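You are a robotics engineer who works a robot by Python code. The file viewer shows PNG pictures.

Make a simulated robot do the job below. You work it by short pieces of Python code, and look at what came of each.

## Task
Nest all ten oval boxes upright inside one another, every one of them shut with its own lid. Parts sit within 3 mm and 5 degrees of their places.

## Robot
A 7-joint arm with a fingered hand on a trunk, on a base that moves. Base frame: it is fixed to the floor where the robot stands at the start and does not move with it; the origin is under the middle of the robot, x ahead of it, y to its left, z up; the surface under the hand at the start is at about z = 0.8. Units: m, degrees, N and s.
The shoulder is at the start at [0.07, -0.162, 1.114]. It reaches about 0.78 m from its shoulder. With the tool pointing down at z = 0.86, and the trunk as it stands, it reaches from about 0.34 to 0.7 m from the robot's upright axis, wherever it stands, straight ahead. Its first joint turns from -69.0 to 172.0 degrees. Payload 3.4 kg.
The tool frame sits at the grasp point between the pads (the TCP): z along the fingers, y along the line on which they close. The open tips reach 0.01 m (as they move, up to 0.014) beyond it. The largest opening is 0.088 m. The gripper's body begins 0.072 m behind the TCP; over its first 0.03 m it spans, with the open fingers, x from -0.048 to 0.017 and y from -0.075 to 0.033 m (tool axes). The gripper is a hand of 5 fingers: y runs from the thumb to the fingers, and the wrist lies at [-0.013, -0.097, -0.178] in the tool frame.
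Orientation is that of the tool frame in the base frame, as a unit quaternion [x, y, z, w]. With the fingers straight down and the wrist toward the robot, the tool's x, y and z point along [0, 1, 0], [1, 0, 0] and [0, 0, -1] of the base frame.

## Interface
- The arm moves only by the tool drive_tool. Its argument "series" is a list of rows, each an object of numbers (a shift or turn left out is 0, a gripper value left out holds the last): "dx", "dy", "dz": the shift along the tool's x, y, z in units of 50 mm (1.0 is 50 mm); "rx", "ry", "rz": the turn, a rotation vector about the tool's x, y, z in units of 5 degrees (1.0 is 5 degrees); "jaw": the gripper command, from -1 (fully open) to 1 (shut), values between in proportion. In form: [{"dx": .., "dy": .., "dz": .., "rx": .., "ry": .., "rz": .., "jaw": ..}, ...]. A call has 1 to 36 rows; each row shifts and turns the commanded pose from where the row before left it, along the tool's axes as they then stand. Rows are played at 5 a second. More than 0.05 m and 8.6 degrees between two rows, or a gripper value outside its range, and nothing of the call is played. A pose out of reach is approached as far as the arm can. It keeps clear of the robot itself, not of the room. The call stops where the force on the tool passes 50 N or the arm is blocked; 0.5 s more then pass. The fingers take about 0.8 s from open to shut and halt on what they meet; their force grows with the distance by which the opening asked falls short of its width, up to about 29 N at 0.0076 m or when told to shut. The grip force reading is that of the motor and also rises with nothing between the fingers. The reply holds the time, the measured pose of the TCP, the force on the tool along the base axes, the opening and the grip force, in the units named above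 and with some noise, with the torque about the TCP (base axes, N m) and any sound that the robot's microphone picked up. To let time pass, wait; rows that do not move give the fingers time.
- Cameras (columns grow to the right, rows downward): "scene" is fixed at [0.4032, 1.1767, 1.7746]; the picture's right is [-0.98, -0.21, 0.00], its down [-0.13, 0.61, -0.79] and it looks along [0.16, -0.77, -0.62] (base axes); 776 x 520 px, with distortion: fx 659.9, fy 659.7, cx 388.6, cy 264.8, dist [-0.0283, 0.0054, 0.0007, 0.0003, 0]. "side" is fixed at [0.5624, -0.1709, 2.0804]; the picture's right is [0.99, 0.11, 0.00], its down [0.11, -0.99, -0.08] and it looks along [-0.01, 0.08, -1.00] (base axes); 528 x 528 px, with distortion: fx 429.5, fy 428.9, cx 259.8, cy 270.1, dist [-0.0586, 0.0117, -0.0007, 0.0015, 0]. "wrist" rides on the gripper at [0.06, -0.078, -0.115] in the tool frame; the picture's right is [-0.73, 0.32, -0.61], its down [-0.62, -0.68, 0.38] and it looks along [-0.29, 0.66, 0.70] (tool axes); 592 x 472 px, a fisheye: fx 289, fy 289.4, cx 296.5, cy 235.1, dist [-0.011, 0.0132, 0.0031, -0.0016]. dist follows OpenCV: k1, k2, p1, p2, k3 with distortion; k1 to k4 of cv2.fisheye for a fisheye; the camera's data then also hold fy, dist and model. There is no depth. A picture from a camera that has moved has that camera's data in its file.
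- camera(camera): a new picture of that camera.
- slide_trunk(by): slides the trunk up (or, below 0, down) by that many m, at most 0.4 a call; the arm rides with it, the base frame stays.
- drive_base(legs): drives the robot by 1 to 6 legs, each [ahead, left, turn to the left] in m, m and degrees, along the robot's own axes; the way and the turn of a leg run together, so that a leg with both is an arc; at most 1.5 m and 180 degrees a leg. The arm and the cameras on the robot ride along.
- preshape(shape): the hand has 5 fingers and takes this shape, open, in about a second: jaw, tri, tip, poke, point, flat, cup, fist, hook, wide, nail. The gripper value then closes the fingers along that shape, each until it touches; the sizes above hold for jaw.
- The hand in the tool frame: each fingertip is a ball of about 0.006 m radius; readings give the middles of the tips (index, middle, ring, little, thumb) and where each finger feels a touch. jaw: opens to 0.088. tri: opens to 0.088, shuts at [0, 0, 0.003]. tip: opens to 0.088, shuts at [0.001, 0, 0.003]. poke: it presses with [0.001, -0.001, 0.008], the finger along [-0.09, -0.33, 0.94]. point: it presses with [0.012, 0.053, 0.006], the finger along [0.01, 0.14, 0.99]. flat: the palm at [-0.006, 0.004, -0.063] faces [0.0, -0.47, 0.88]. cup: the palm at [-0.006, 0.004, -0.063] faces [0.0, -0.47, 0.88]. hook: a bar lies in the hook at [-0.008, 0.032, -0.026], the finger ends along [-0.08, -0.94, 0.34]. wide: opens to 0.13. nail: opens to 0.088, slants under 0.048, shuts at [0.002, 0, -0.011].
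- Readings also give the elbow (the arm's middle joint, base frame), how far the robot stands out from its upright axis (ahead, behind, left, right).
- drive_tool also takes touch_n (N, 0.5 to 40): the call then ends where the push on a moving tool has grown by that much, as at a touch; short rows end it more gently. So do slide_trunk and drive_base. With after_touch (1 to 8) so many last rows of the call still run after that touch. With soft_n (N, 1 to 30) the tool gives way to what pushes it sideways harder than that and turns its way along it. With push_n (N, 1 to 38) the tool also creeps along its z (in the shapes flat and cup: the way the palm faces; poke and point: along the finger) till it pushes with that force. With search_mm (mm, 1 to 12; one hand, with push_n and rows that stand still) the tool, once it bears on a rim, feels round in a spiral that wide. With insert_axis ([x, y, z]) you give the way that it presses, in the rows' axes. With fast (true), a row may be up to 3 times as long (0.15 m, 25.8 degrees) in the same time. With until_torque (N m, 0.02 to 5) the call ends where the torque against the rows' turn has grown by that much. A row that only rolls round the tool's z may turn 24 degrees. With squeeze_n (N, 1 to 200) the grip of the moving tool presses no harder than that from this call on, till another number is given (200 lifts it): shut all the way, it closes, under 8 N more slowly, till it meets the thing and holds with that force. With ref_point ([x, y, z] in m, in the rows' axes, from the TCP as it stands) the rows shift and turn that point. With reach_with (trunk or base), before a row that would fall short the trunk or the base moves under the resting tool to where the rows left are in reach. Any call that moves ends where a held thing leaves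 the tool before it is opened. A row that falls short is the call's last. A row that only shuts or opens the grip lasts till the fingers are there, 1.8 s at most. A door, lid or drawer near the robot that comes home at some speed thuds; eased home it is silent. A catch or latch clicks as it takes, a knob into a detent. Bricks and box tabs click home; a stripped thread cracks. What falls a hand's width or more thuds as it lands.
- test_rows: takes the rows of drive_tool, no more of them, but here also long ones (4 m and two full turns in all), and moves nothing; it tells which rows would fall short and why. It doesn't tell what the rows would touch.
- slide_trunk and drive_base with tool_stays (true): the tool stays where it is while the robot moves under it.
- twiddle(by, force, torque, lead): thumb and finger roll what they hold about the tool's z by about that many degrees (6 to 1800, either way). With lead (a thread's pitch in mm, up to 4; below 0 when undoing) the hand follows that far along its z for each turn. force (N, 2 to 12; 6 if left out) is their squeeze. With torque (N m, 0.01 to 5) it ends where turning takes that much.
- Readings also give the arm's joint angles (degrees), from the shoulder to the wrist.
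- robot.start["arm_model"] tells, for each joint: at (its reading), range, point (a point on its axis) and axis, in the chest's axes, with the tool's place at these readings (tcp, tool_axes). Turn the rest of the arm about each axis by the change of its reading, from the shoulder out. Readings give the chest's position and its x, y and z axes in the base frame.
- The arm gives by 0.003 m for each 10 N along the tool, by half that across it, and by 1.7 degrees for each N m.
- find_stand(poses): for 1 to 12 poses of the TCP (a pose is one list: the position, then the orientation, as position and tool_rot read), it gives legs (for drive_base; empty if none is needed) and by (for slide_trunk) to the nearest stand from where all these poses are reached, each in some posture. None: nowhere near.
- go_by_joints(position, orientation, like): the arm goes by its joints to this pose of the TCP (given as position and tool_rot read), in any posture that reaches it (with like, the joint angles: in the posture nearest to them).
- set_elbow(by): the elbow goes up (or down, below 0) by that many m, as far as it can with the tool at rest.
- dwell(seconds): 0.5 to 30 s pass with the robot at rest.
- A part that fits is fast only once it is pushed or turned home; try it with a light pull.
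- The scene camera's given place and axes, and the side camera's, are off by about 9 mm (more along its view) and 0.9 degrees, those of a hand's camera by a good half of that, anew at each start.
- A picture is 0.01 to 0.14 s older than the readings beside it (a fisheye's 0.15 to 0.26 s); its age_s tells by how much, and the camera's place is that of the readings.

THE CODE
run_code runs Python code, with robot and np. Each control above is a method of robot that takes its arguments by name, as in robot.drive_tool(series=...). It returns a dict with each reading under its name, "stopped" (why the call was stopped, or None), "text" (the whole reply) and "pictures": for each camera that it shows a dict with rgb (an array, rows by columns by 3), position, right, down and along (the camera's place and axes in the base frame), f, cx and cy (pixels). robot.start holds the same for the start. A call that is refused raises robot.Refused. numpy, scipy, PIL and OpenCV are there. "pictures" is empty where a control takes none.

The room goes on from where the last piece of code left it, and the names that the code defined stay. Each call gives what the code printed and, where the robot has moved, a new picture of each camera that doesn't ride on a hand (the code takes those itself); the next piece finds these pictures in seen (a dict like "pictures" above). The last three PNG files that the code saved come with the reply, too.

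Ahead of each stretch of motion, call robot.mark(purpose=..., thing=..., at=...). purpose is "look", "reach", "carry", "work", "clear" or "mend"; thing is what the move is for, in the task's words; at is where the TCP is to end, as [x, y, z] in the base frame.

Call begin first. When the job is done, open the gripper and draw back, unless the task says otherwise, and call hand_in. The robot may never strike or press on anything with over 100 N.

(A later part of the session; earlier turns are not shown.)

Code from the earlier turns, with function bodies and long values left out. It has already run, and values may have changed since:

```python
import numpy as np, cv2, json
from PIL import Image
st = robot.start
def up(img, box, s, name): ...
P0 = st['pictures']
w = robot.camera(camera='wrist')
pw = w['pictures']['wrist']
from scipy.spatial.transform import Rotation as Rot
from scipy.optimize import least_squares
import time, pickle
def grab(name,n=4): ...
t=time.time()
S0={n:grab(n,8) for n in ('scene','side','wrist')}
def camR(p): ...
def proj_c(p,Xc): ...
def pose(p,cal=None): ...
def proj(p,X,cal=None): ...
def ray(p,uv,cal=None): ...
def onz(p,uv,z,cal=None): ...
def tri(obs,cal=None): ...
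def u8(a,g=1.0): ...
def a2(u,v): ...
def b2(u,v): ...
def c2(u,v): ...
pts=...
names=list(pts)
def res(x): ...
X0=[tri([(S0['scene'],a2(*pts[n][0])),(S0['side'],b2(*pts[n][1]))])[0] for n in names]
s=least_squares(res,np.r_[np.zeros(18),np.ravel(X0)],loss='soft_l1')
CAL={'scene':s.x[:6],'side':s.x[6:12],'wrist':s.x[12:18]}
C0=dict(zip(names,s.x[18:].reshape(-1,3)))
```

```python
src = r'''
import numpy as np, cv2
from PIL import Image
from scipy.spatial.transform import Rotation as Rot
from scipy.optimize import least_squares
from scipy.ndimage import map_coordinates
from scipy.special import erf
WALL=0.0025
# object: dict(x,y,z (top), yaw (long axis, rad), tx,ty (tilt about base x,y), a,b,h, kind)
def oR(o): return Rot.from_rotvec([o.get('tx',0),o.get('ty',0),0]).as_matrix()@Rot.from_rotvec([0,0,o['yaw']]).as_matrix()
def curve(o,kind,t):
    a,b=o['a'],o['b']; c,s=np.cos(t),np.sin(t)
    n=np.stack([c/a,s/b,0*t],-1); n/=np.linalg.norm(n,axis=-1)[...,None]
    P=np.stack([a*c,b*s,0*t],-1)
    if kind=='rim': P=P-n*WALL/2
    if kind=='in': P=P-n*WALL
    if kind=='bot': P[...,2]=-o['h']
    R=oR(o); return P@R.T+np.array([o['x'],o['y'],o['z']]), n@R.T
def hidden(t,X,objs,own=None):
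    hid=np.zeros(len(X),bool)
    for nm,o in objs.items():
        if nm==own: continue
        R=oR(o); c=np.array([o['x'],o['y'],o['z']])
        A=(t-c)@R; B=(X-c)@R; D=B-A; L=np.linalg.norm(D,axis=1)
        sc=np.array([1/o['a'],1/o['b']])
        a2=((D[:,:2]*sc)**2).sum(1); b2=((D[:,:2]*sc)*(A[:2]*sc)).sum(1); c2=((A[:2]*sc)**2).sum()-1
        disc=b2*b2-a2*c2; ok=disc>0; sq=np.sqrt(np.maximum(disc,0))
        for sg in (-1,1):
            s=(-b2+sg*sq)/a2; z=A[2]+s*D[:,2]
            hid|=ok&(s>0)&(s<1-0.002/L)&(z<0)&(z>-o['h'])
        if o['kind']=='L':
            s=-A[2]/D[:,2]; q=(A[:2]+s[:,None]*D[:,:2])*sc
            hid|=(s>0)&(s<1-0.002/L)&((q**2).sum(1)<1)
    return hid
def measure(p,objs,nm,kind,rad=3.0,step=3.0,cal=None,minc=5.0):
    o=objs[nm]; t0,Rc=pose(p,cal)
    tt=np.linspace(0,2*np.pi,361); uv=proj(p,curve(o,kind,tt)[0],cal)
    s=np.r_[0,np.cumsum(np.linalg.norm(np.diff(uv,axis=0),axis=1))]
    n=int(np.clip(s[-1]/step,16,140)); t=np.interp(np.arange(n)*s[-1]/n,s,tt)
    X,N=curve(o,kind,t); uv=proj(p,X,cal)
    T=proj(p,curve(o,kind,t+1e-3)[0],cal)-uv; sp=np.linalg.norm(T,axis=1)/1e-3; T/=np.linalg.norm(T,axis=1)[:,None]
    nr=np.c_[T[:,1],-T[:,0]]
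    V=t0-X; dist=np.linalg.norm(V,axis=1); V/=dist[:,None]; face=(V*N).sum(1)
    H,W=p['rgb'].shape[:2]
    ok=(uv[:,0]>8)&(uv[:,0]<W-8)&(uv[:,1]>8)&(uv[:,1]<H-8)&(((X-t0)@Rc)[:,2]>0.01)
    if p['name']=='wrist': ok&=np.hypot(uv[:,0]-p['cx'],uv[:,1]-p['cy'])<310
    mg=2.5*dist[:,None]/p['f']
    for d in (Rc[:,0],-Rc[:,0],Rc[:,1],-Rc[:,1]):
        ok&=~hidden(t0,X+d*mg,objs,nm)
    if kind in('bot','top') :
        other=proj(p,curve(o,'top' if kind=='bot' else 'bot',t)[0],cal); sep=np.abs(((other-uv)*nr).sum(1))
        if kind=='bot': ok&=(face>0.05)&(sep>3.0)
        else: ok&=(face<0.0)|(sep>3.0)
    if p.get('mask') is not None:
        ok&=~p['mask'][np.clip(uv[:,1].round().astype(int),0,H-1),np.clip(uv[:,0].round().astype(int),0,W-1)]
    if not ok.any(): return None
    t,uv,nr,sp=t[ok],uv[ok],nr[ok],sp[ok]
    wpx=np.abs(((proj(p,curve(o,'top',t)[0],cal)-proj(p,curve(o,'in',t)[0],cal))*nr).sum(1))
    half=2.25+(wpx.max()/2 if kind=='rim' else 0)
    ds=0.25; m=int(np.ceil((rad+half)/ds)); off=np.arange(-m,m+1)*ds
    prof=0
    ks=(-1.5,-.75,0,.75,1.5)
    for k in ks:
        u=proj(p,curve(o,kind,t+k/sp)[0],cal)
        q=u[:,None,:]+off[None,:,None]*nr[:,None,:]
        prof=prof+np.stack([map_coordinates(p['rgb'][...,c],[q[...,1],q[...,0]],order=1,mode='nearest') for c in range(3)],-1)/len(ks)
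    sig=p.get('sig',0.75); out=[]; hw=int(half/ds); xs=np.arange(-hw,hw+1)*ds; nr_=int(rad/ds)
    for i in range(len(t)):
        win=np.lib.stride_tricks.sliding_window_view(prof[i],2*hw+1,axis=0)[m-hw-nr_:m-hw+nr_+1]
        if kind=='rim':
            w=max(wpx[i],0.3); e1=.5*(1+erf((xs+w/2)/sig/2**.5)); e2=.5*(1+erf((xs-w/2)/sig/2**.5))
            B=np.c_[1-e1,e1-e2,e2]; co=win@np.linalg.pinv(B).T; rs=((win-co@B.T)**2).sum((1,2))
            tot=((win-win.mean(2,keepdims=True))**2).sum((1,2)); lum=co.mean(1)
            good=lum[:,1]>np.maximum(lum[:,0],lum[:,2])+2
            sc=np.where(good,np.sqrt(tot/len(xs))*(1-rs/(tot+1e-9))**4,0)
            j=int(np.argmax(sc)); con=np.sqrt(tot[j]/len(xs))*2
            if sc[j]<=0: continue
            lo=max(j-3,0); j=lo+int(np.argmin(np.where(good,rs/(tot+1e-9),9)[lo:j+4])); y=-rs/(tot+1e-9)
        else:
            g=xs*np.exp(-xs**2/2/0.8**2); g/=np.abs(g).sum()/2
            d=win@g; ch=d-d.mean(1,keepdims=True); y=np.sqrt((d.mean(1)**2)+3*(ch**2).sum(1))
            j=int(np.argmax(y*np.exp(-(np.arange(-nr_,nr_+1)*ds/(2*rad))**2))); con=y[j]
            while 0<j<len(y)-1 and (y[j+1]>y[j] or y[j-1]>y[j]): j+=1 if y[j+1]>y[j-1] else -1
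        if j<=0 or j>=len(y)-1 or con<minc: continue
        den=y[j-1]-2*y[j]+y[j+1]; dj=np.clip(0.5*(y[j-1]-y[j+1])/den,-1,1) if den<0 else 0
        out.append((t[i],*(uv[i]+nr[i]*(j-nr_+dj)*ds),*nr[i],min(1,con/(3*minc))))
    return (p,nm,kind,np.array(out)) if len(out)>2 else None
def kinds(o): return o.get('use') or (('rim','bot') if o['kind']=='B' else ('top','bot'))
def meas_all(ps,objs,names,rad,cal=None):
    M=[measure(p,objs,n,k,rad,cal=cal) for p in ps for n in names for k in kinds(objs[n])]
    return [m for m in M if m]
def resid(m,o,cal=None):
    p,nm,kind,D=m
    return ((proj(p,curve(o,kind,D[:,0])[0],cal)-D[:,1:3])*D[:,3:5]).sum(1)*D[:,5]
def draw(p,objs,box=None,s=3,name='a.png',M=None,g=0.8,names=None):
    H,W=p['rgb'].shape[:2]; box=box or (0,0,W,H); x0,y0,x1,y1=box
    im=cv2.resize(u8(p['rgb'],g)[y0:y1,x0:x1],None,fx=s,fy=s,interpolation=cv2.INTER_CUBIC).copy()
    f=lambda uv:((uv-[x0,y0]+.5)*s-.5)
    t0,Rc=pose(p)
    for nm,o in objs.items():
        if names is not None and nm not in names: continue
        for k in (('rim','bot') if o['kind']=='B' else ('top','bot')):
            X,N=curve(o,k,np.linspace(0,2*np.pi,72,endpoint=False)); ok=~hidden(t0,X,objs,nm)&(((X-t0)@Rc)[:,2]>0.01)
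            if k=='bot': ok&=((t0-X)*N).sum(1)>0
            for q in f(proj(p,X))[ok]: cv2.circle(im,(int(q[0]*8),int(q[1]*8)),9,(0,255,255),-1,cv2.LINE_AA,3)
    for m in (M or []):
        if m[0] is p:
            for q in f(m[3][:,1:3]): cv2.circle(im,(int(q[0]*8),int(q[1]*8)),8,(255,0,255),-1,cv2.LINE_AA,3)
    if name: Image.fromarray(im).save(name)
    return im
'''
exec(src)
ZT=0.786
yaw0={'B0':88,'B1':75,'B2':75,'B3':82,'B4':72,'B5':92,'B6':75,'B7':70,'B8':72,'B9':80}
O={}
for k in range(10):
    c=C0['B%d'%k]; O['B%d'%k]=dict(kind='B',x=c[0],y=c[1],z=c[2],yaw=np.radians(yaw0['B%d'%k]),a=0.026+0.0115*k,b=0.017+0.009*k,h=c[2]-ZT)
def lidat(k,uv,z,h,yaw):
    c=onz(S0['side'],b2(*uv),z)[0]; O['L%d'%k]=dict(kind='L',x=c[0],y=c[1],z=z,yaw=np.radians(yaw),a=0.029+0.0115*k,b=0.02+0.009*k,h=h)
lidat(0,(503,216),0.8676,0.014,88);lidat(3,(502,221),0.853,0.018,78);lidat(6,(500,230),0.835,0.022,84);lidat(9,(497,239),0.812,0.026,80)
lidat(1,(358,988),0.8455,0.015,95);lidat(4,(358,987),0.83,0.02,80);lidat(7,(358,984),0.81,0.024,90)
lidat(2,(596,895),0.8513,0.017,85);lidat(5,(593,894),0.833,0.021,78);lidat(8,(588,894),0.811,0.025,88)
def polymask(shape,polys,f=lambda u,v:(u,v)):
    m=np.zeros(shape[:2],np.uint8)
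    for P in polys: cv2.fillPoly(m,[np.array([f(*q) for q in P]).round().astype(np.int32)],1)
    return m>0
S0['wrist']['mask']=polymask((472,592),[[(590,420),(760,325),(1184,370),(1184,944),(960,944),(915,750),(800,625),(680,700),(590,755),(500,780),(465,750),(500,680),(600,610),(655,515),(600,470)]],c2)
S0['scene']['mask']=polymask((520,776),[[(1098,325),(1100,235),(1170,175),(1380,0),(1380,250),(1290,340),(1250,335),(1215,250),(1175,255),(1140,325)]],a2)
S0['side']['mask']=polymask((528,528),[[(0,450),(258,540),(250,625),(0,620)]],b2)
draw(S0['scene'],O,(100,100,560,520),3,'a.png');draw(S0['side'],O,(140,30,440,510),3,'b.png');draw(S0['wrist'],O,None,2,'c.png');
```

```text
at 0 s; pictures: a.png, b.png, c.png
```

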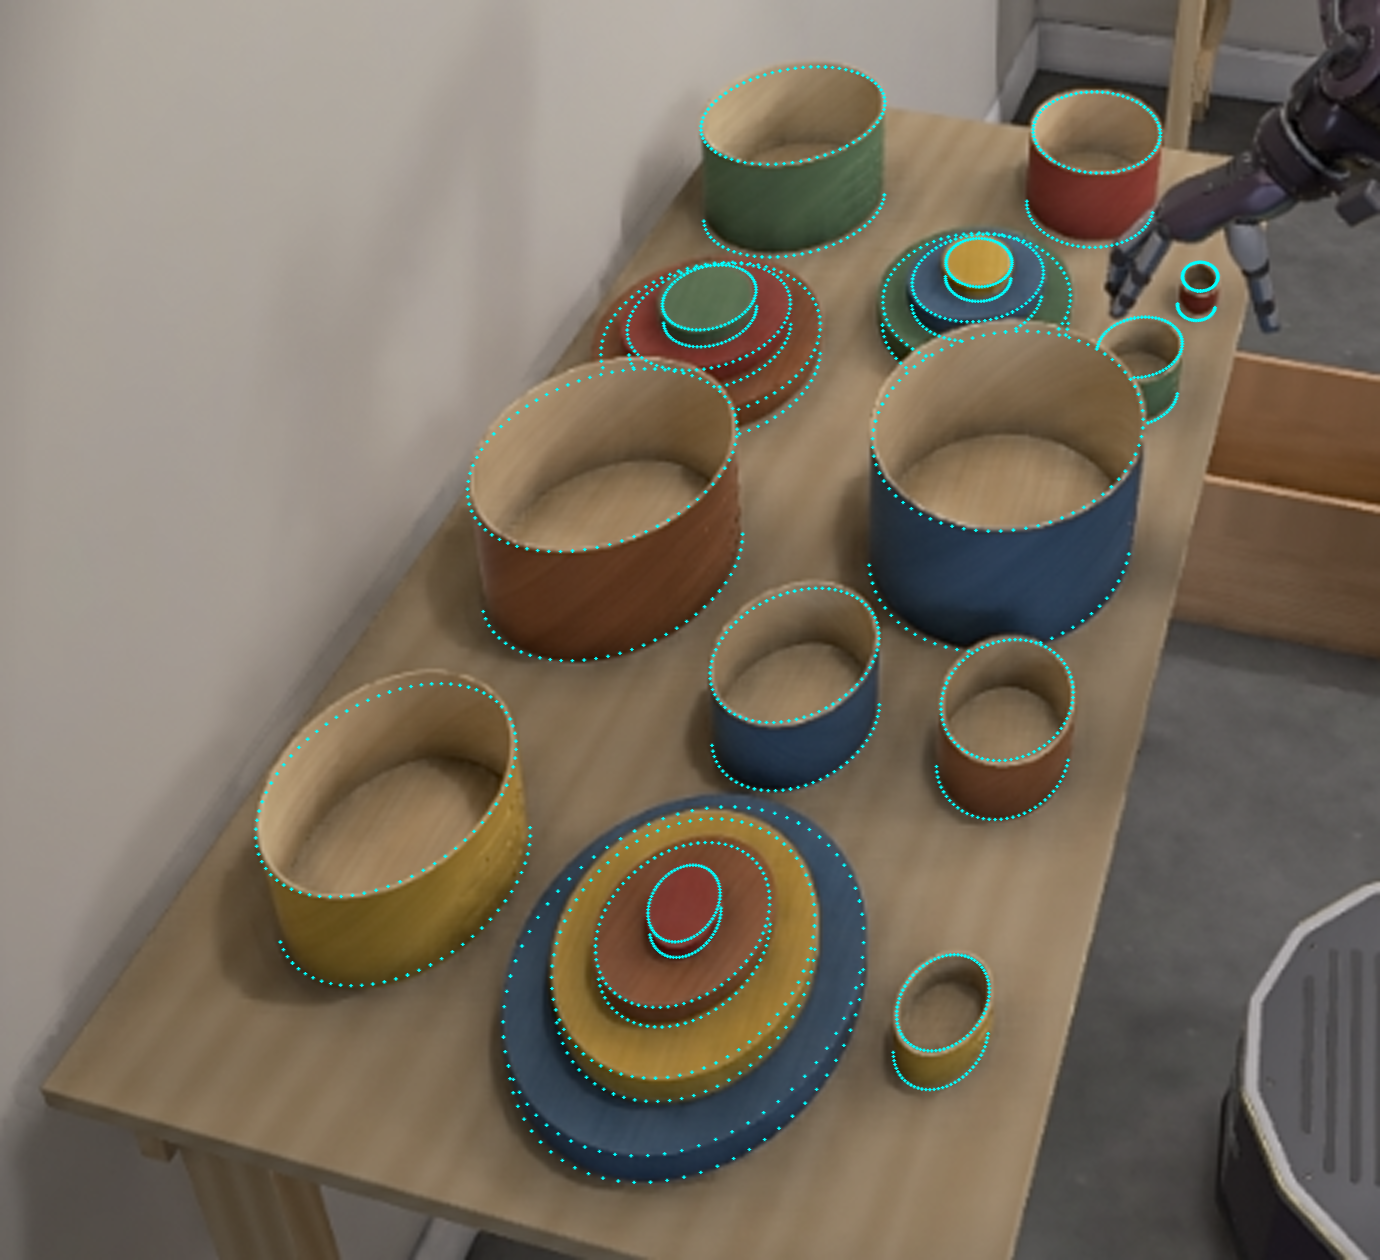

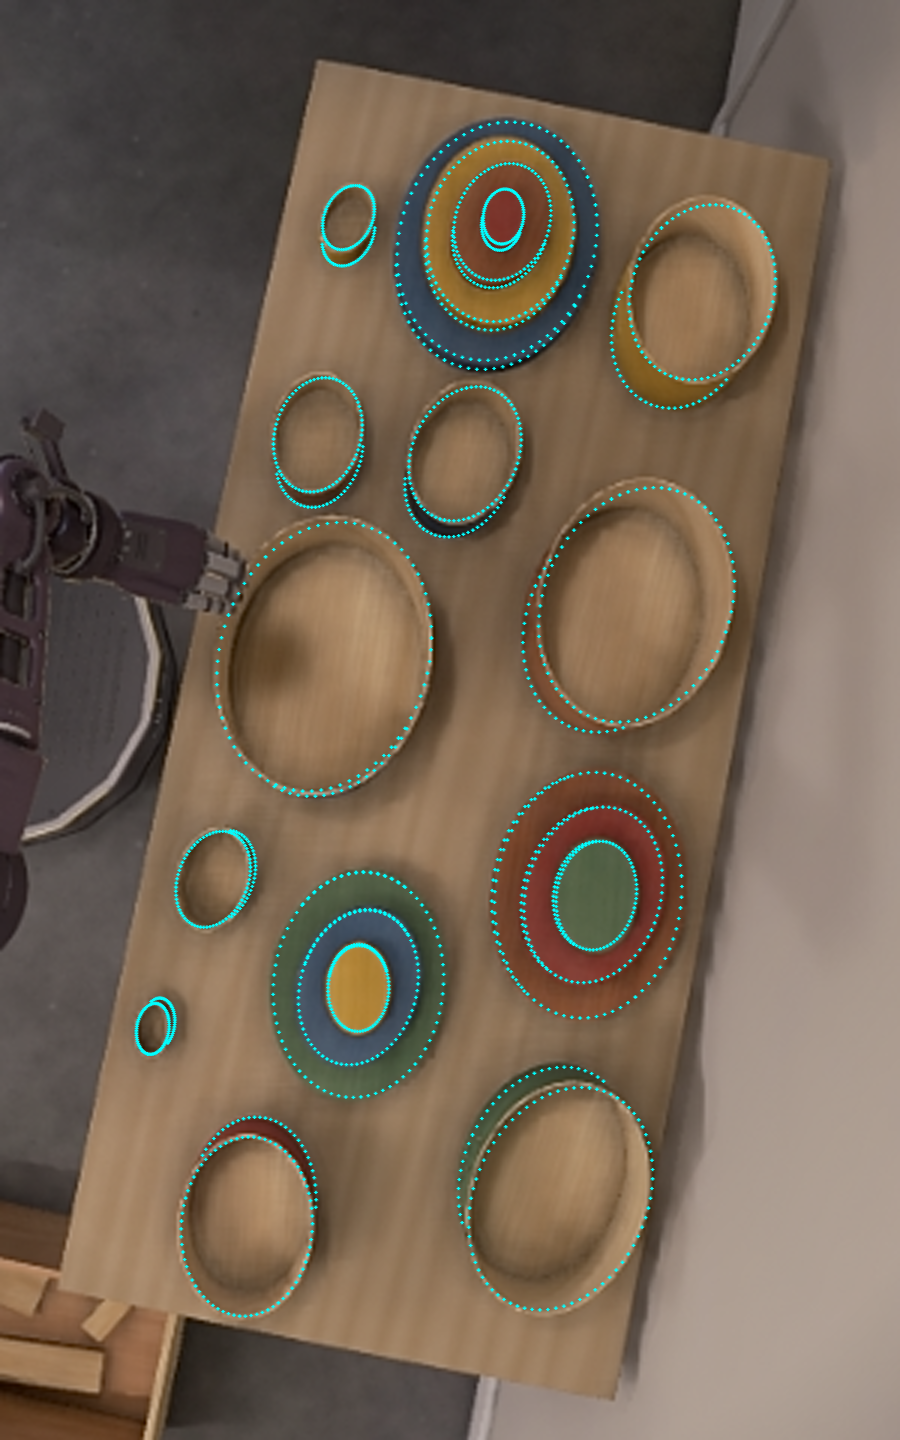

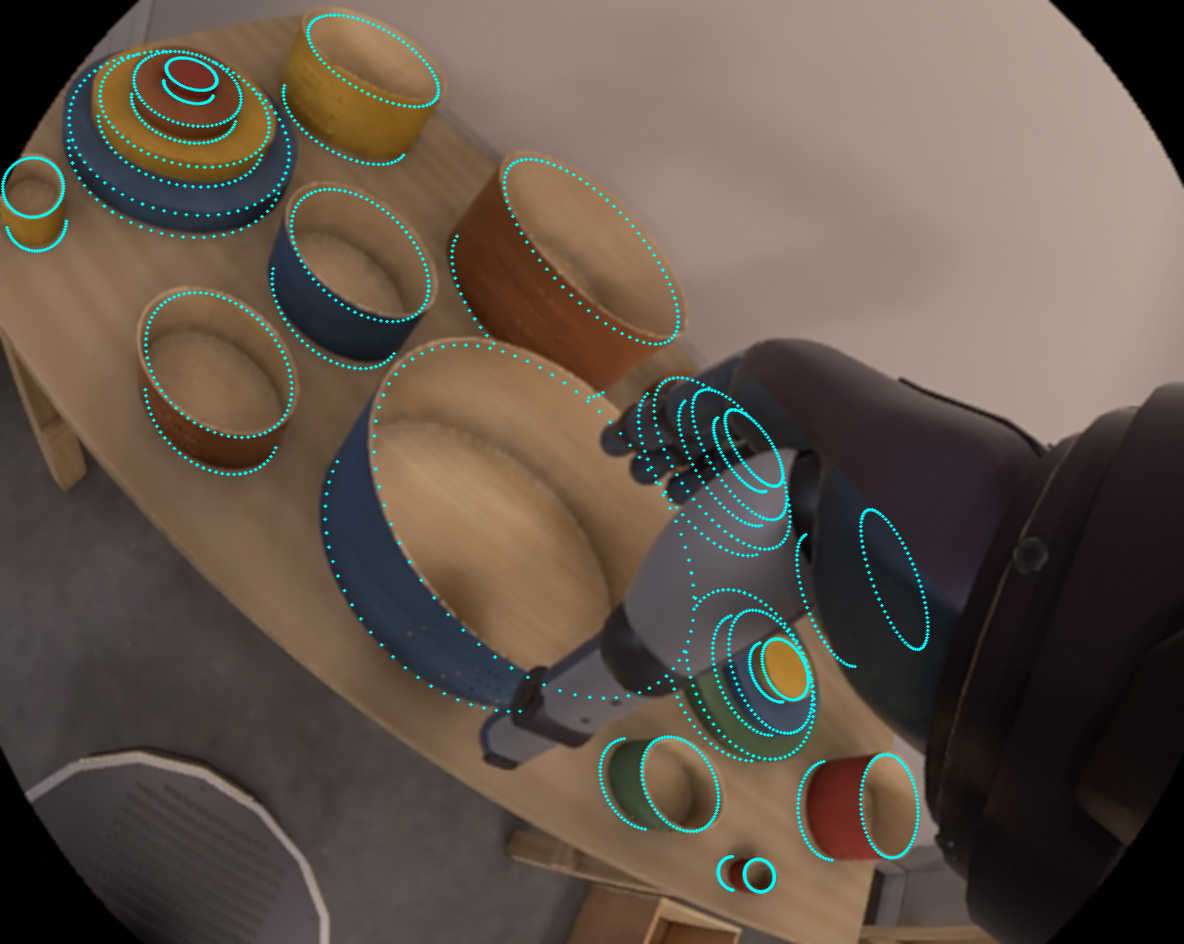

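```python
from scipy.sparse import lil_matrix
import copy
UNDER={'L0':'L3','L3':'L6','L6':'L9','L1':'L4','L4':'L7','L2':'L5','L5':'L8'}
SG=np.array([.006,.006,.009,.012,.012,.012]*2+[.003,.003,.005,.006,.006,.006])
def bundle(ps,O,ZT,rads=(5,4,3,2,1.5)):
    global CAL
    nm=list(O); keys=('x','y','yaw','a','b','h')
    def unpack(x):
        cal={'scene':x[:6],'side':x[6:12],'wrist':x[12:18]}; Q={}
        for i,n in enumerate(nm):
            Q[n]=dict(O[n]); Q[n].update(zip(keys,x[19+6*i:25+6*i]))
        def top(n): return Q[n]['h']+(top(UNDER[n]) if n in UNDER else x[18])
        for n in nm: Q[n]['z']=top(n)
        return cal,Q
    x=np.r_[CAL['scene'],CAL['side'],CAL['wrist'],ZT,[O[n][k] for n in nm for k in keys]]
    for rad in rads:
        cal,Q=unpack(x); M=meas_all(ps,Q,nm,rad,cal)
        def f(x):
            cal,Q=unpack(x); return np.concatenate([resid(m,Q[m[1]],cal)/0.5 for m in M]+[x[:18]/SG])
        N=sum(len(m[3]) for m in M); J=lil_matrix((N+18,len(x)),dtype=int); r=0
        for m in M:
            k=len(m[3]); ci=('scene','side','wrist').index(m[0]['name']); i=nm.index(m[1])
            J[r:r+k,6*ci:6*ci+6]=1; J[r:r+k,18]=1; J[r:r+k,19+6*i:25+6*i]=1; n=m[1]
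            while n in UNDER: n=UNDER[n]; J[r:r+k,24+6*nm.index(n)]=1
            r+=k
        for i in range(18): J[N+i,i]=1
        from scipy.optimize._numdiff import approx_derivative, group_columns
        J=J.tocsr(); gr=group_columns(J)
        for it in range(5):
            r0=f(x); A=approx_derivative(f,x,method='2-point',abs_step=1e-6,f0=r0,sparsity=(J,gr)).toarray()
            w=1/(1+(r0/(rad/2.5))**2); w[N:]=1
            x=x-np.linalg.solve(A.T@(A*w[:,None])+1e-3*np.eye(len(x)),A.T@(w*r0))
        print(rad,N,np.median(np.abs(f(x)[:N]))*.5)
    CAL,Q=unpack(x); return Q,x[18],M
def show(O,names=None):
    for n in names or sorted(O):
        o=O[n]; print(n,'x %.4f y %.4f z %.4f yaw %.1f  len %.1f wid %.1f h %.1f tilt %.1f %.1f'%(o['x'],o['y'],o['z'],np.degrees(o['yaw']),2000*o['a'],2000*o['b'],1000*o['h'],np.degrees(o.get('tx',0)),np.degrees(o.get('ty',0))))
t=time.time()
O,ZT,M=bundle(list(S0.values()),O,0.792)
print(time.time()-t,ZT,{k:np.round(v,4) for k,v in CAL.items()}); show(O)
draw(S0['scene'],O,(100,100,560,520),3,'a.png',M);draw(S0['wrist'],O,None,2,'c.png',M);
```

```text
5 2940 0.10925579748727982
4 2957 0.0919374542532388
3 2986 0.08984261465589963
2 2999 0.08877900134656372
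1.5 2996 0.08579034331030608
21.62326693534851 0.7947174608381157 {'scene': array([ 0.    , -0.0061,  0.0073, -0.0072,  0.0156, -0.0057]), 'side': array([ 0.0062, -0.0063, -0.0106, -0.0013,  0.0054, -0.0076]), 'wrist': array([-0.0017,  0.002 ,  0.0008,  0.0048,  0.0085,  0.0005])}
B0 x 0.3949 y -0.3862 z 0.8144 yaw 92.7  len 55.7 wid 32.8 h 19.7 tilt 0.0 0.0
B1 x 0.4891 y 0.4530 z 0.8243 yaw 75.9  len 79.1 wid 52.4 h 29.6 tilt 0.0 0.0
B2 x 0.4382 y -0.2322 z 0.8353 yaw 82.7  len 101.8 wid 70.6 h 40.6 tilt 0.0 0.0
B3 x 0.4866 y 0.2174 z 0.8456 yaw 89.1  len 124.7 wid 89.4 h 50.9 tilt 0.0 0.0
B4 x 0.6333 y 0.2125 z 0.8560 yaw 80.7  len 147.8 wid 107.7 h 61.3 tilt 0.0 0.0
B5 x 0.5113 y -0.5479 z 0.8670 yaw 92.8  len 170.6 wid 125.9 h 72.2 tilt 0.0 0.0
B6 x 0.8466 y 0.3981 z 0.8766 yaw 85.7  len 193.7 wid 144.4 h 81.9 tilt 0.0 0.0
B7 x 0.7944 y -0.4823 z 0.8881 yaw 78.4  len 217.4 wid 163.0 h 93.4 tilt 0.0 0.0
B8 x 0.8062 y 0.0754 z 0.8980 yaw 82.2  len 239.7 wid 181.3 h 103.3 tilt 0.0 0.0
B9 x 0.5218 y -0.0101 z 0.9091 yaw 87.9  len 262.4 wid 200.4 h 114.4 tilt 0.0 0.0
L0 x 0.6443 y 0.4506 z 0.8701 yaw 91.5  len 63.6 wid 41.4 h 12.0 tilt 0.0 0.0
L1 x 0.5908 y -0.3183 z 0.8486 yaw 93.7  len 85.9 wid 60.8 h 10.7 tilt 0.0 0.0
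L2 x 0.8072 y -0.2034 z 0.8527 yaw 92.0  len 109.8 wid 79.4 h 8.5 tilt 0.0 0.0
L3 x 0.6443 y 0.4507 z 0.8581 yaw 75.8  len 132.7 wid 97.8 h 16.7 tilt 0.0 0.0
L4 x 0.5902 y -0.3157 z 0.8378 yaw 80.7  len 158.7 wid 116.7 h 21.4 tilt 0.0 0.0
L5 x 0.8019 y -0.2013 z 0.8442 yaw 78.7  len 179.2 wid 142.2 h 26.3 tilt 0.0 0.0
L6 x 0.6442 y 0.4507 z 0.8414 yaw 90.2  len 201.9 wid 153.4 h 21.8 tilt 0.0 0.0
L7 x 0.5910 y -0.3182 z 0.8165 yaw 87.6  len 225.1 wid 171.7 h 21.8 tilt 0.0 0.0
L8 x 0.8071 y -0.2034 z 0.8179 yaw 85.2  len 247.8 wid 189.7 h 23.2 tilt 0.0 0.0
L9 x 0.6443 y 0.4509 z 0.8197 yaw 85.2  len 271.0 wid 208.4 h 24.9 tilt 0.0 0.0
at 0 s; pictures: a.png, c.png
```

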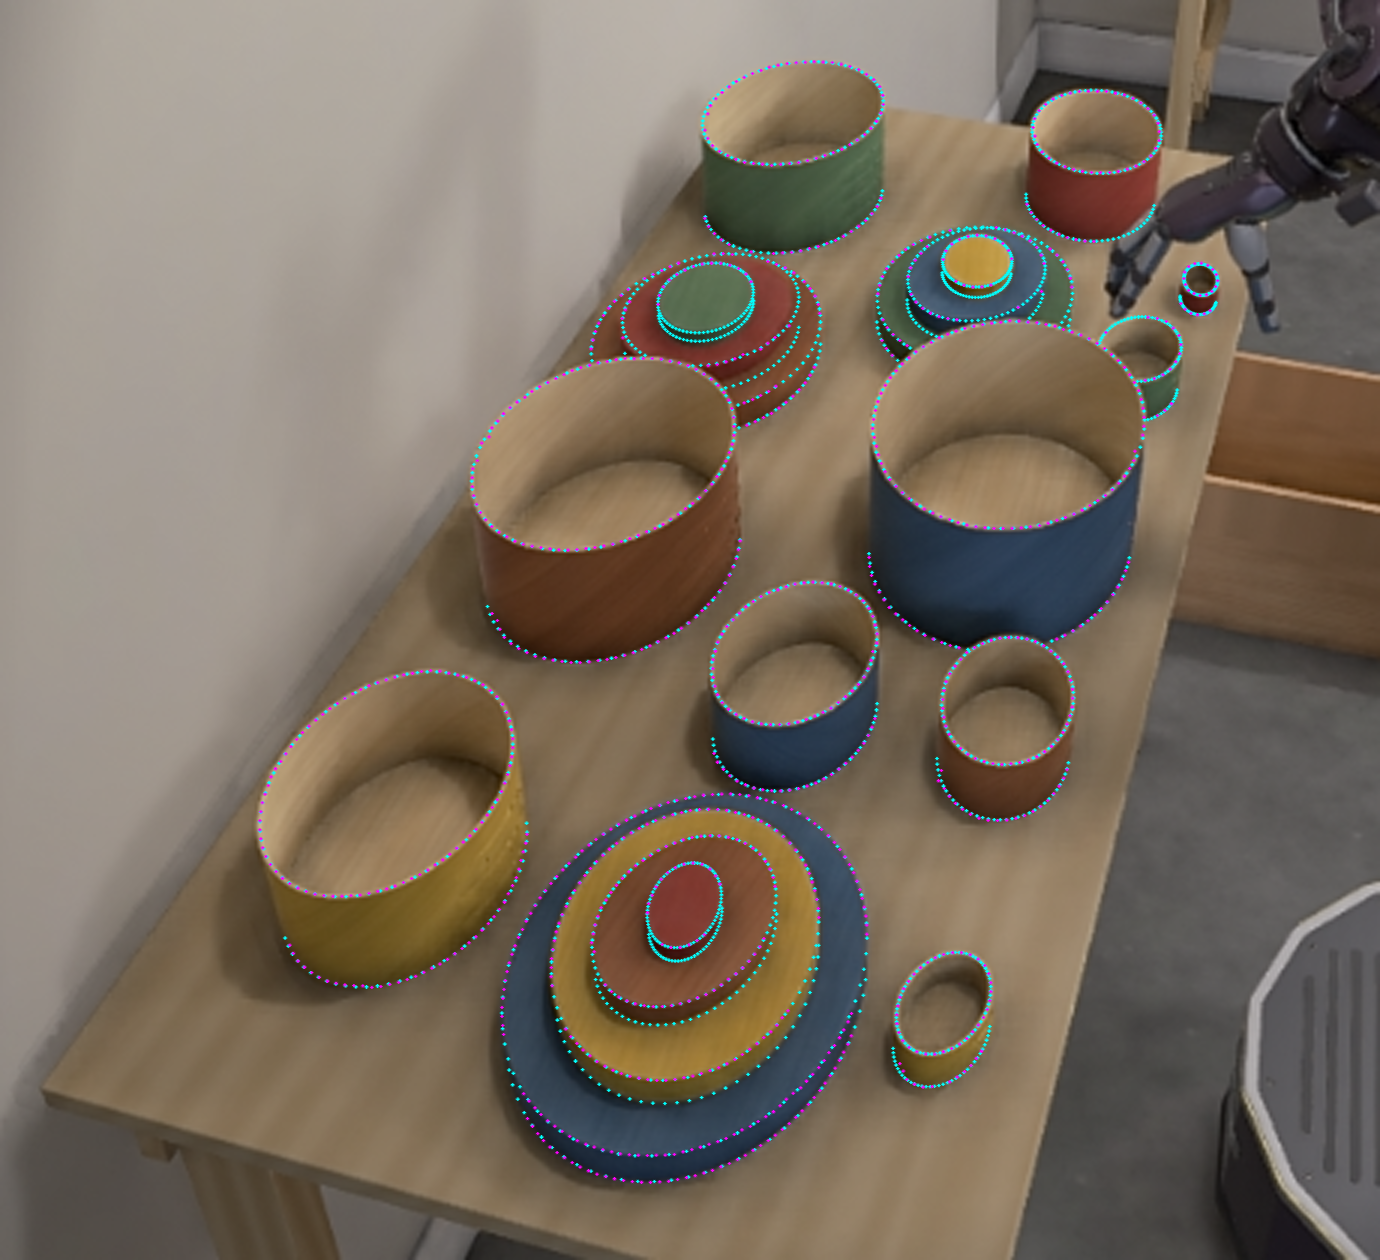

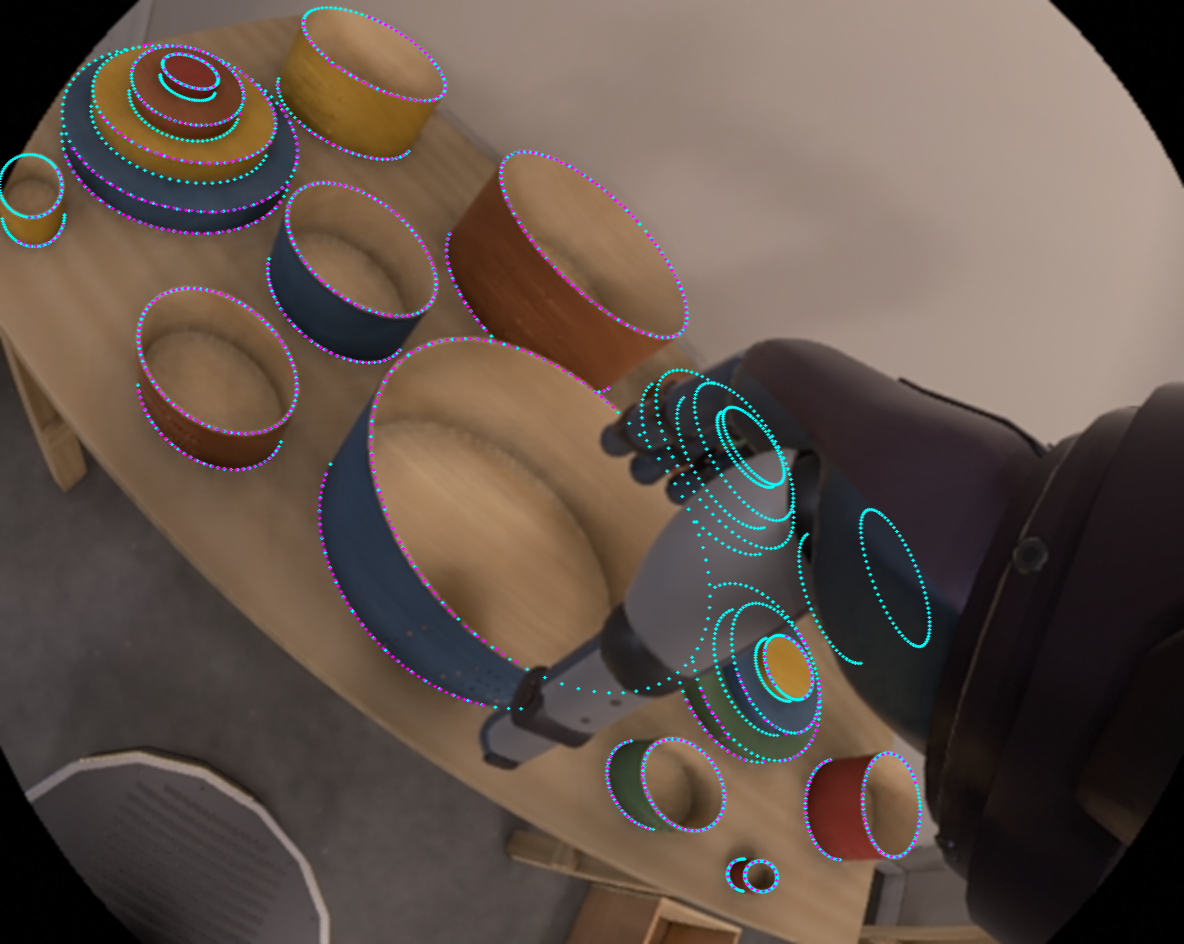

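```python
AM=robot.start['arm_model']
AX=np.array(AM['axis']); AX/=np.linalg.norm(AX,axis=1)[:,None]; PT=np.array(AM['point']); Q0=np.array(AM['at']); RG=np.array(AM['range'])
T0=np.array(AM['tcp']); R0=np.array(AM['tool_axes']).T
def fk(q,full=False):
    R=np.eye(3); t=np.zeros(3); P=[];A=[]
    for i in range(7):
        P.append(R@PT[i]+t); A.append(R@AX[i])
        Ri=cv2.Rodrigues(AX[i]*np.radians(q[i]-Q0[i]))[0]
        t=t+R@(PT[i]-Ri@PT[i]); R=R@Ri
    return (R@T0+t,R@R0,np.array(P),np.array(A)) if full else (R@T0+t,R@R0)
def ik(p,R,chest,head=0,q0=None,n=80,cen=0.15):
    Rh=Rot.from_euler('z',head,degrees=True).as_matrix(); p=Rh.T@(np.array(p)-chest); R=Rh.T@R
    q=np.array(Q0 if q0 is None else q0,float); mid=RG.mean(1); hr=(RG[:,1]-RG[:,0])/2
    for it in range(n):
        t,Rc,P,A=fk(q,True); e=np.r_[p-t,0.3*Rot.from_matrix(R@Rc.T).as_rotvec()]
        J=np.r_[np.cross(A,t-P).T,0.3*A.T]; Ji=J.T@np.linalg.inv(J@J.T+1e-4*np.eye(6))
        u=(q-mid)/hr; g=-cen*u**7*(it<n-10)
        dq=Ji@e+(np.eye(7)-np.linalg.pinv(J)@J)@g; dq*=min(1,0.25/max(np.abs(dq).max(),1e-9))
        q=np.clip(q+np.degrees(dq),RG[:,0],RG[:,1])
    t,Rc,P,A=fk(q,True); err=np.linalg.norm(np.r_[p-t,0.3*Rot.from_matrix(R@Rc.T).as_rotvec()])
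    return q,err,float(np.minimum(q-RG[:,0],RG[:,1]-q).min()),P@Rh.T+chest
RD=np.array([[0,1,0],[1,0,0],[0,0,-1.]]).T
def Rt(yaw=0,pitch=0,roll=0):
    # yaw: heading of tool y about base z; pitch: fingers swung forward (toward tool y); roll about tool y
    return Rot.from_euler('z',yaw,degrees=True).as_matrix()@RD@Rot.from_euler('x',-pitch,degrees=True).as_matrix()@Rot.from_euler('y',roll,degrees=True).as_matrix()
print(Rt(0,20)[:,2],Rt(0,20)[:,1])
def wallpt(o,side=-1):
    u=np.array([np.sin(o['yaw']),-np.cos(o['yaw']),0]); return np.array([o['x'],o['y'],o['z']])+side*u*(o['b']-WALL/2)
ys=lambda o:np.degrees(o['yaw'])-90
tg={'B8':(wallpt(O['B8']),Rt(ys(O['B8']),15)),'B8hi':(wallpt(O['B8'])+[0,0,.13],Rt(ys(O['B8']),15)),'B7':(wallpt(O['B7']),Rt(ys(O['B7']),15)),
 'nest':(wallpt(O['B9']),Rt(-2,15)),'nesthi':(wallpt(O['B9'])+[0,0,.13],Rt(-2,15)),'cen':([.522,-.01,.85],Rt(-2)),'cenhi':([.522,-.01,1.02],Rt(-2)),
 'B6':([.847,.398,.86],Rt(-4)),'B5':([.511,-.548,.85],Rt(3)),'B4':([.633,.21,.84],Rt(-9)),'B1':([.489,.453,.81],Rt(-14)),'B0':([.395,-.386,.81],Rt(3)),'L0':([.644,.45,.86],Rt(0)),'L2':([.807,-.2,.85],Rt(0))}
print(list(tg))
for ch in [(0,0,1.115),(0.1,0,1.115),(0.1,0,1.25),(0.05,0.2,1.115),(0.05,0.2,1.25),(0.1,0.2,1.2),(0.15,0.3,1.2),(0.15,-0.15,1.2),(0.1,-0.2,1.25)]:
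    row=[]
    for k,(p,R) in tg.items():
        q,e,m,P=ik(p,R,np.array(ch)); row.append('%s:%s'%(k,'%.0f'%m if e<1e-3 else 'X'))
    print(ch,' '.join(row))
```

```text
[ 0.34202014  0.         -0.93969262] [0.93969262 0.         0.34202014]
['B8', 'B8hi', 'B7', 'nest', 'nesthi', 'cen', 'cenhi', 'B6', 'B5', 'B4', 'B1', 'B0', 'L0', 'L2']
(0, 0, 1.115) B8:2 B8hi:5 B7:X nest:1 nesthi:8 cen:13 cenhi:15 B6:X B5:35 B4:X B1:X B0:29 L0:X L2:X
(0.1, 0, 1.115) B8:11 B8hi:13 B7:52 nest:X nesthi:X cen:7 cenhi:14 B6:X B5:44 B4:2 B1:X B0:16 L0:X L2:35
(0.1, 0, 1.25) B8:14 B8hi:11 B7:23 nest:X nesthi:X cen:3 cenhi:9 B6:X B5:37 B4:X B1:X B0:35 L0:X L2:X
(0.05, 0.2, 1.115) B8:21 B8hi:18 B7:X nest:X nesthi:X cen:17 cenhi:10 B6:X B5:X B4:14 B1:X B0:30 L0:X L2:X
(0.05, 0.2, 1.25) B8:31 B8hi:21 B7:X nest:6 nesthi:X cen:28 cenhi:15 B6:X B5:X B4:19 B1:X B0:45 L0:X L2:X
(0.1, 0.2, 1.2) B8:18 B8hi:15 B7:X nest:X nesthi:X cen:18 cenhi:6 B6:X B5:X B4:11 B1:X B0:5 L0:X L2:X
(0.15, 0.3, 1.2) B8:23 B8hi:16 B7:X nest:X nesthi:X cen:18 cenhi:6 B6:X B5:X B4:9 B1:X B0:X L0:10 L2:X
(0.15, -0.15, 1.2) B8:X B8hi:X B7:36 nest:X nesthi:X cen:2 cenhi:11 B6:X B5:31 B4:X B1:X B0:2 L0:X L2:31
(0.1, -0.2, 1.25) B8:X B8hi:X B7:37 nest:X nesthi:X cen:3 cenhi:6 B6:X B5:38 B4:X B1:X B0:14 L0:X L2:X
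at 0 s; pictures: none, as the robot has not moved
```

```python
t=time.time()
xs=[0.25,0.35,0.45,0.55,0.65,0.75]; yy=[0.2,0.1,0,-0.1,-0.2,-0.3,-0.4,-0.5]
for dz in (-0.27,-0.12):
  for yaw,pitch in [(0,0),(0,15),(45,0),(90,0)]:
    print('dz',dz,'yaw',yaw,'pitch',pitch,'  x=',xs)
    for y in yy:
        row=[]
        for x in xs:
            q,e,m,P=ik([x,y,dz],Rt(yaw,pitch),np.zeros(3),n=50); row.append('%3s'%('%.0f'%m if e<1e-3 else '.'))
        print('  y %5.2f'%y,' '.join(row))
print(time.time()-t)
```

```text
dz -0.27 yaw 0 pitch 0   x= [0.25, 0.35, 0.45, 0.55, 0.65, 0.75]
  y  0.20   .   .   6   7   .   .
  y  0.10   .   6  10  15  16   .
  y  0.00   .   3   9  16  25   .
  y -0.10   .   .   9  19  28   .
  y -0.20   .   .  16  26  34   .
  y -0.30   .   5  24  36  40   .
  y -0.40  11  21  38  43  40   .
  y -0.50  21  35  43  42   .   .
dz -0.27 yaw 0 pitch 15   x= [0.25, 0.35, 0.45, 0.55, 0.65, 0.75]
  y  0.20   .   .   1   7   .   .
  y  0.10   .   .   2   8  21   .
  y  0.00   .   .   .   9  23   .
  y -0.10   .   .   .  14  29  36
  y -0.20   .   .   9  27  40  36
  y -0.30   .   1  18  39  44   .
  y -0.40  11  18  32  42   .   .
  y -0.50  15  32  41  50   .   .
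dz -0.27 yaw 45 pitch 0   x= [0.25, 0.35, 0.45, 0.55, 0.65, 0.75]
  y  0.20   6  17  23  18   .   .
  y  0.10   1  15  29  36  20   .
  y  0.00   .   4  26  40  38   .
  y -0.10   .   1  23  43  37   .
  y -0.20   .   7  28  42  31   .
  y -0.30   7  21  40  35  16   .
  y -0.40  27  34  33  22   .   .
  y -0.50  16  21  17   .   .   .
dz -0.27 yaw 90 pitch 0   x= [0.25, 0.35, 0.45, 0.55, 0.65, 0.75]
  y  0.20  21  25  24   8   .   .
  y  0.10   8  27  39  24   .   .
  y  0.00   .  18  37  23   .   .
  y -0.10   .  17  31  18   .   .
  y -0.20   4  24  23  11   .   .
  y -0.30  19  19  13   .   .   .
  y -0.40   8   6   .   .   .   .
  y -0.50   .   .   .   .   .   .
dz -0.12 yaw 0 pitch 0   x= [0.25, 0.35, 0.45, 0.55, 0.65, 0.75]
  y  0.20   .   4   8   7   .   .
  y  0.10   8  15  15  15  15   .
  y  0.00   .   2  14  16  18   .
  y -0.10   .   .  12  16  20   .
  y -0.20   .   .  10  17  22   .
  y -0.30   .   2  12  19  24   .
  y -0.40   8  13  15  22  23   .
  y -0.50  19  14  17  21   .   .
dz -0.12 yaw 0 pitch 15   x= [0.25, 0.35, 0.45, 0.55, 0.65, 0.75]
  y  0.20   .   .   5   8   0   .
  y  0.10   2   9  11  13  17   .
  y  0.00   .   .   9  13  19  23
  y -0.10   .   .   3  14  22  34
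  y -0.20   .   .   3  19  29  39
  y -0.30   .   .  12  29  37  31
  y -0.40   5  13  27  38  42   .
  y -0.50  13  26  34  40  29   .
dz -0.12 yaw 45 pitch 0   x= [0.25, 0.35, 0.45, 0.55, 0.65, 0.75]
  y  0.20  13  21  24  19   .   .
  y  0.10   .  13  26  27  22   .
  y  0.00   .   2  24  28  24   .
  y -0.10   .   .  21  27  22   .
  y -0.20   .   5  24  24  18   .
  y -0.30   5  13  18  18   7   .
  y -0.40  12   6  10   9   .   .
  y -0.50   5   .   .   .   .   .
dz -0.12 yaw 90 pitch 0   x= [0.25, 0.35, 0.45, 0.55, 0.65, 0.75]
  y  0.20  23  28  24  10   .   .
  y  0.10   6  25  25  14   .   .
  y  0.00   .  16  22  13   .   .
  y -0.10   .  15  17   8   .   .
  y -0.20   2  10   9   1   .   .
  y -0.30   0   .   .   .   .   .
  y -0.40   .   .   .   .   .   .
  y -0.50   .   .   .   .   .   .
13.982200860977173
at 0 s; pictures: none, as the robot has not moved
```

```python
src2=r'''
from scipy.spatial.transform import Slerp
LAST={'r':robot.start}; LOG=[]
def note(r,pr=True):
    LAST['r']=r; LOG.append({k:v for k,v in r.items() if k!='pictures'})
    if pr:
        R=Rot.from_quat(r['tool_rot']).as_matrix(); e=Rot.from_matrix(R@RD.T).as_euler('ZYX',degrees=True)
        print('t %.1f pos'%r['time_s'],r['position'],'yaw %.1f pitch %.1f roll %.1f'%(e[0],-e[1],e[2]),'F',r['wrist_force'],'T',r['torque'],'gap',r['finger_gap'],'ff',r['finger_force'],'STOP: %s'%r['stopped'] if r['stopped'] else '')
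        known=('time_s','position','tool_rot','wrist_force','torque','finger_gap','finger_force','shape','fingertips','joint angles','elbow','trunk travel','robot x','stands out','chest')
        ex=[l for l in r['text'].split('\n') if not l.startswith(known)]
        print('   q',r['joint angles'],'chest',r['chest position'],ex if ex else '')
    return r
def cur():
    r=LAST['r']; return np.array(r['position']),Rot.from_quat(r['tool_rot']).as_matrix()
def jawv(gap,full=0.088): return float(np.clip(1-2*gap/full,-1,1))
JAW={'v':-1.0}
def plan(wps,jaw=None,v=0.04,w=7.0,blend=0.05,jspan=(0.0,0.7),start=None,ease=True,hold=0,nmin=2):
    # wps: list of (position, rotation or None); rounded corners, eased ends
    p,R=start or cur(); P=[p];RR=[R]
    for q,Q in wps: P.append(np.array(q,float)); RR.append(RR[-1] if Q is None else Q)
    P=np.array(P); sl=Slerp(np.arange(len(P)),Rot.from_matrix(RR)); L=np.linalg.norm(np.diff(P,axis=0),axis=1)+1e-9
    lin=lambda u:np.array([np.interp(u,np.arange(len(P)),P[:,k]) for k in range(3)]).T
    U=np.linspace(0,len(P)-1,200*(len(P)-1)+1); X=lin(U)
    for i in range(1,len(P)-1):
        b=blend[i-1] if np.ndim(blend) else blend
        f0=min(b/L[i-1],0.5); f1=min(b/L[i],0.5)
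        if f0<=0: continue
        m=(U>=i-f0)&(U<=i+f1); s=np.where(U[m]<i,(U[m]-i+f0)/f0/2,0.5+(U[m]-i)/f1/2)[:,None]
        X[m]=(1-s)**2*lin(i-f0)+2*s*(1-s)*P[i]+s**2*lin(i+f1)
    Rs=sl(U); vv=np.array(v)[np.minimum(U[:-1].astype(int),len(P)-2)] if np.ndim(v) else v
    c=np.r_[0,np.cumsum(np.maximum(np.linalg.norm(np.diff(X,axis=0),axis=1)/vv,np.degrees((Rs[:-1].inv()*Rs[1:]).magnitude())/w)+1e-9)]
    n=max(nmin,int(np.ceil(c[-1]+(1.2 if ease else 0)-1e-6))); wt=np.ones(n)
    if ease and n>=4: wt[0]=0.5; wt[-1]=0.35
    elif ease and n>=2: wt[-1]=0.6
    u=np.interp(np.cumsum(wt)/wt.sum()*c[-1],c,U); Xs=np.array([np.interp(u,U,X[:,k]) for k in range(3)]).T; Qs=sl(np.clip(u,0,len(P)-1)).as_matrix()
    rows=[]; j0=JAW['v']
    for i in range(n):
        d=R.T@(Xs[i]-p)/0.05; r=np.degrees(Rot.from_matrix(R.T@Qs[i]).as_rotvec())/5
        row=dict(zip(('dx','dy','dz','rx','ry','rz'),[round(float(a),5) for a in (*d,*r)]))
        if jaw is not None:
            s=np.clip(((i+1)/n-jspan[0])/max(jspan[1]-jspan[0],1e-6),0,1); row['jaw']=round(float(j0+(jaw-j0)*s),4)
        rows.append(row); p,R=Xs[i],Qs[i]
    return rows+[{'dx':0.0}]*hold
def run(rows,pr=True,**kw):
    for i in range(0,len(rows),36):
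        r=note(robot.drive_tool(series=rows[i:i+36],**kw),pr)
        if r['stopped']: break
    js=[x['jaw'] for x in rows if 'jaw' in x]
    if js: JAW['v']=js[-1]
    return r
PK=('jaw','v','w','blend','jspan','start','ease','hold','nmin')
def go(wps,**kw):
    return run(plan(wps,**{k:v for k,v in kw.items() if k in PK}),**{k:v for k,v in kw.items() if k not in PK})
def test(wps,**kw):
    r=robot.test_rows(series=plan(wps,**kw)[:36]); print(r['text']); return r
def grip(j,**kw): return run([{'jaw':j}],**kw)
def basepose():
    r=LAST['r']; a=r['chest axes'][0]; return np.array(r['chest position'][:2]),np.degrees(np.arctan2(a[1],a[0]))
def base_to(x,y,h=0,**kw):
    p,h0=basepose(); c,s=np.cos(np.radians(h0)),np.sin(np.radians(h0)); d=np.array([x,y])-p
    dh=h-h0; dh=0 if abs(dh)<1 else dh
    return note(robot.drive_base(legs=[[float(c*d[0]+s*d[1]),float(-s*d[0]+c*d[1]),float(dh)]],**kw))
def mark(purpose,thing,at): robot.mark(purpose=purpose,thing=thing,at=[round(float(a),3) for a in at])
def tips():
    p,R=cur(); return p+np.array(LAST['r']['fingertips'])@R.T
def snap(names=('wrist',),n=2):
    out=[]
    for nm in names:
        q=grab(nm,n); q['tool']=cur(); q['tips']=np.array(LAST['r']['fingertips']); q['rd']={k:v for k,v in LAST['r'].items() if k!='pictures'}; out.append(q)
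    return out
COL=['red','yellow','green','brown','blue']*2
def nice(n): return '%s oval %s, size %d of 10'%(COL[int(n[1])],'box' if n[0]=='B' else 'box lid',int(n[1])+1)
Z=np.array([0,0,1.])
'''
exec(src2)
print('leg foot',onz(S0['wrist'],[c2(68,487),c2(85,468),c2(510,850)],0.0))
print('table',onz(S0['side'],[b2(317,60),b2(828,160),b2(615,1398),b2(60,1291)],ZT))
O0=copy.deepcopy(O)
mark('reach',nice('B8'),wallpt(O['B8']))
r=base_to(-0.02,0.30); print(r['text'])
V1=snap(('wrist',),3)[0]
draw(V1,O,None,2,'c.png');
```

```text
leg foot [[ 0.49264003  0.5725507   0.        ]
 [ 0.54529185  0.5734722   0.        ]
 [ 0.39978392 -0.60103507  0.        ]]
table [[ 0.43375996  0.64095621  0.79471746]
 [ 0.98820675  0.59688263  0.79471746]
 [ 0.89060487 -0.69624409  0.79471746]
 [ 0.33416638 -0.65609982  0.79471746]]
t 2.4 pos [0.3738, 0.3374, 1.0511] yaw 0.0 pitch -0.0 roll 0.2 F [-0.3, -0.9, -0.8] T [0.02, 0.01, -0.03] gap 0.0875 ff 0.0 
   q [128.1, 18.4, -100.9, 125.6, 84.6, -80.7, 107.7] chest [-0.0187, 0.3039, 1.1137] 
time_s: 2.4
position: [0.3738, 0.3374, 1.0511]
tool_rot: [0.707, 0.707, 0.001, -0.001]
wrist_force: [-0.3, -0.9, -0.8]
torque: [0.02, 0.01, -0.03]
finger_gap: 0.0875
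finger_force: 0.0
shape: jaw
fingertips: [[0.0046, 0.0495, 0.002], [-0.009, 0.0498, 0.0039], [-0.0229, 0.0501, -0.0003], [-0.0363, 0.0481, -0.0156], [-0.0002, -0.0501, 0.0012]]
joint angles: [128.1, 18.4, -100.9, 125.6, 84.6, -80.7, 107.7]
elbow: [0.2914, 0.0713, 1.2952]
trunk travel left (down, up): [-0.6, 0.34]
robot x, y, heading: [-0.0211, 0.3018, 0.1]
stands out: [0.459, 0.261, 0.261, 0.297]
chest position: [-0.0187, 0.3039, 1.1137]
chest axes: [[1.0, 0.0013, -0.0007], [-0.0013, 1.0, 0.0005], [0.0007, -0.0005, 1.0]]
at 2 s; pictures: scene, side, c.png
```

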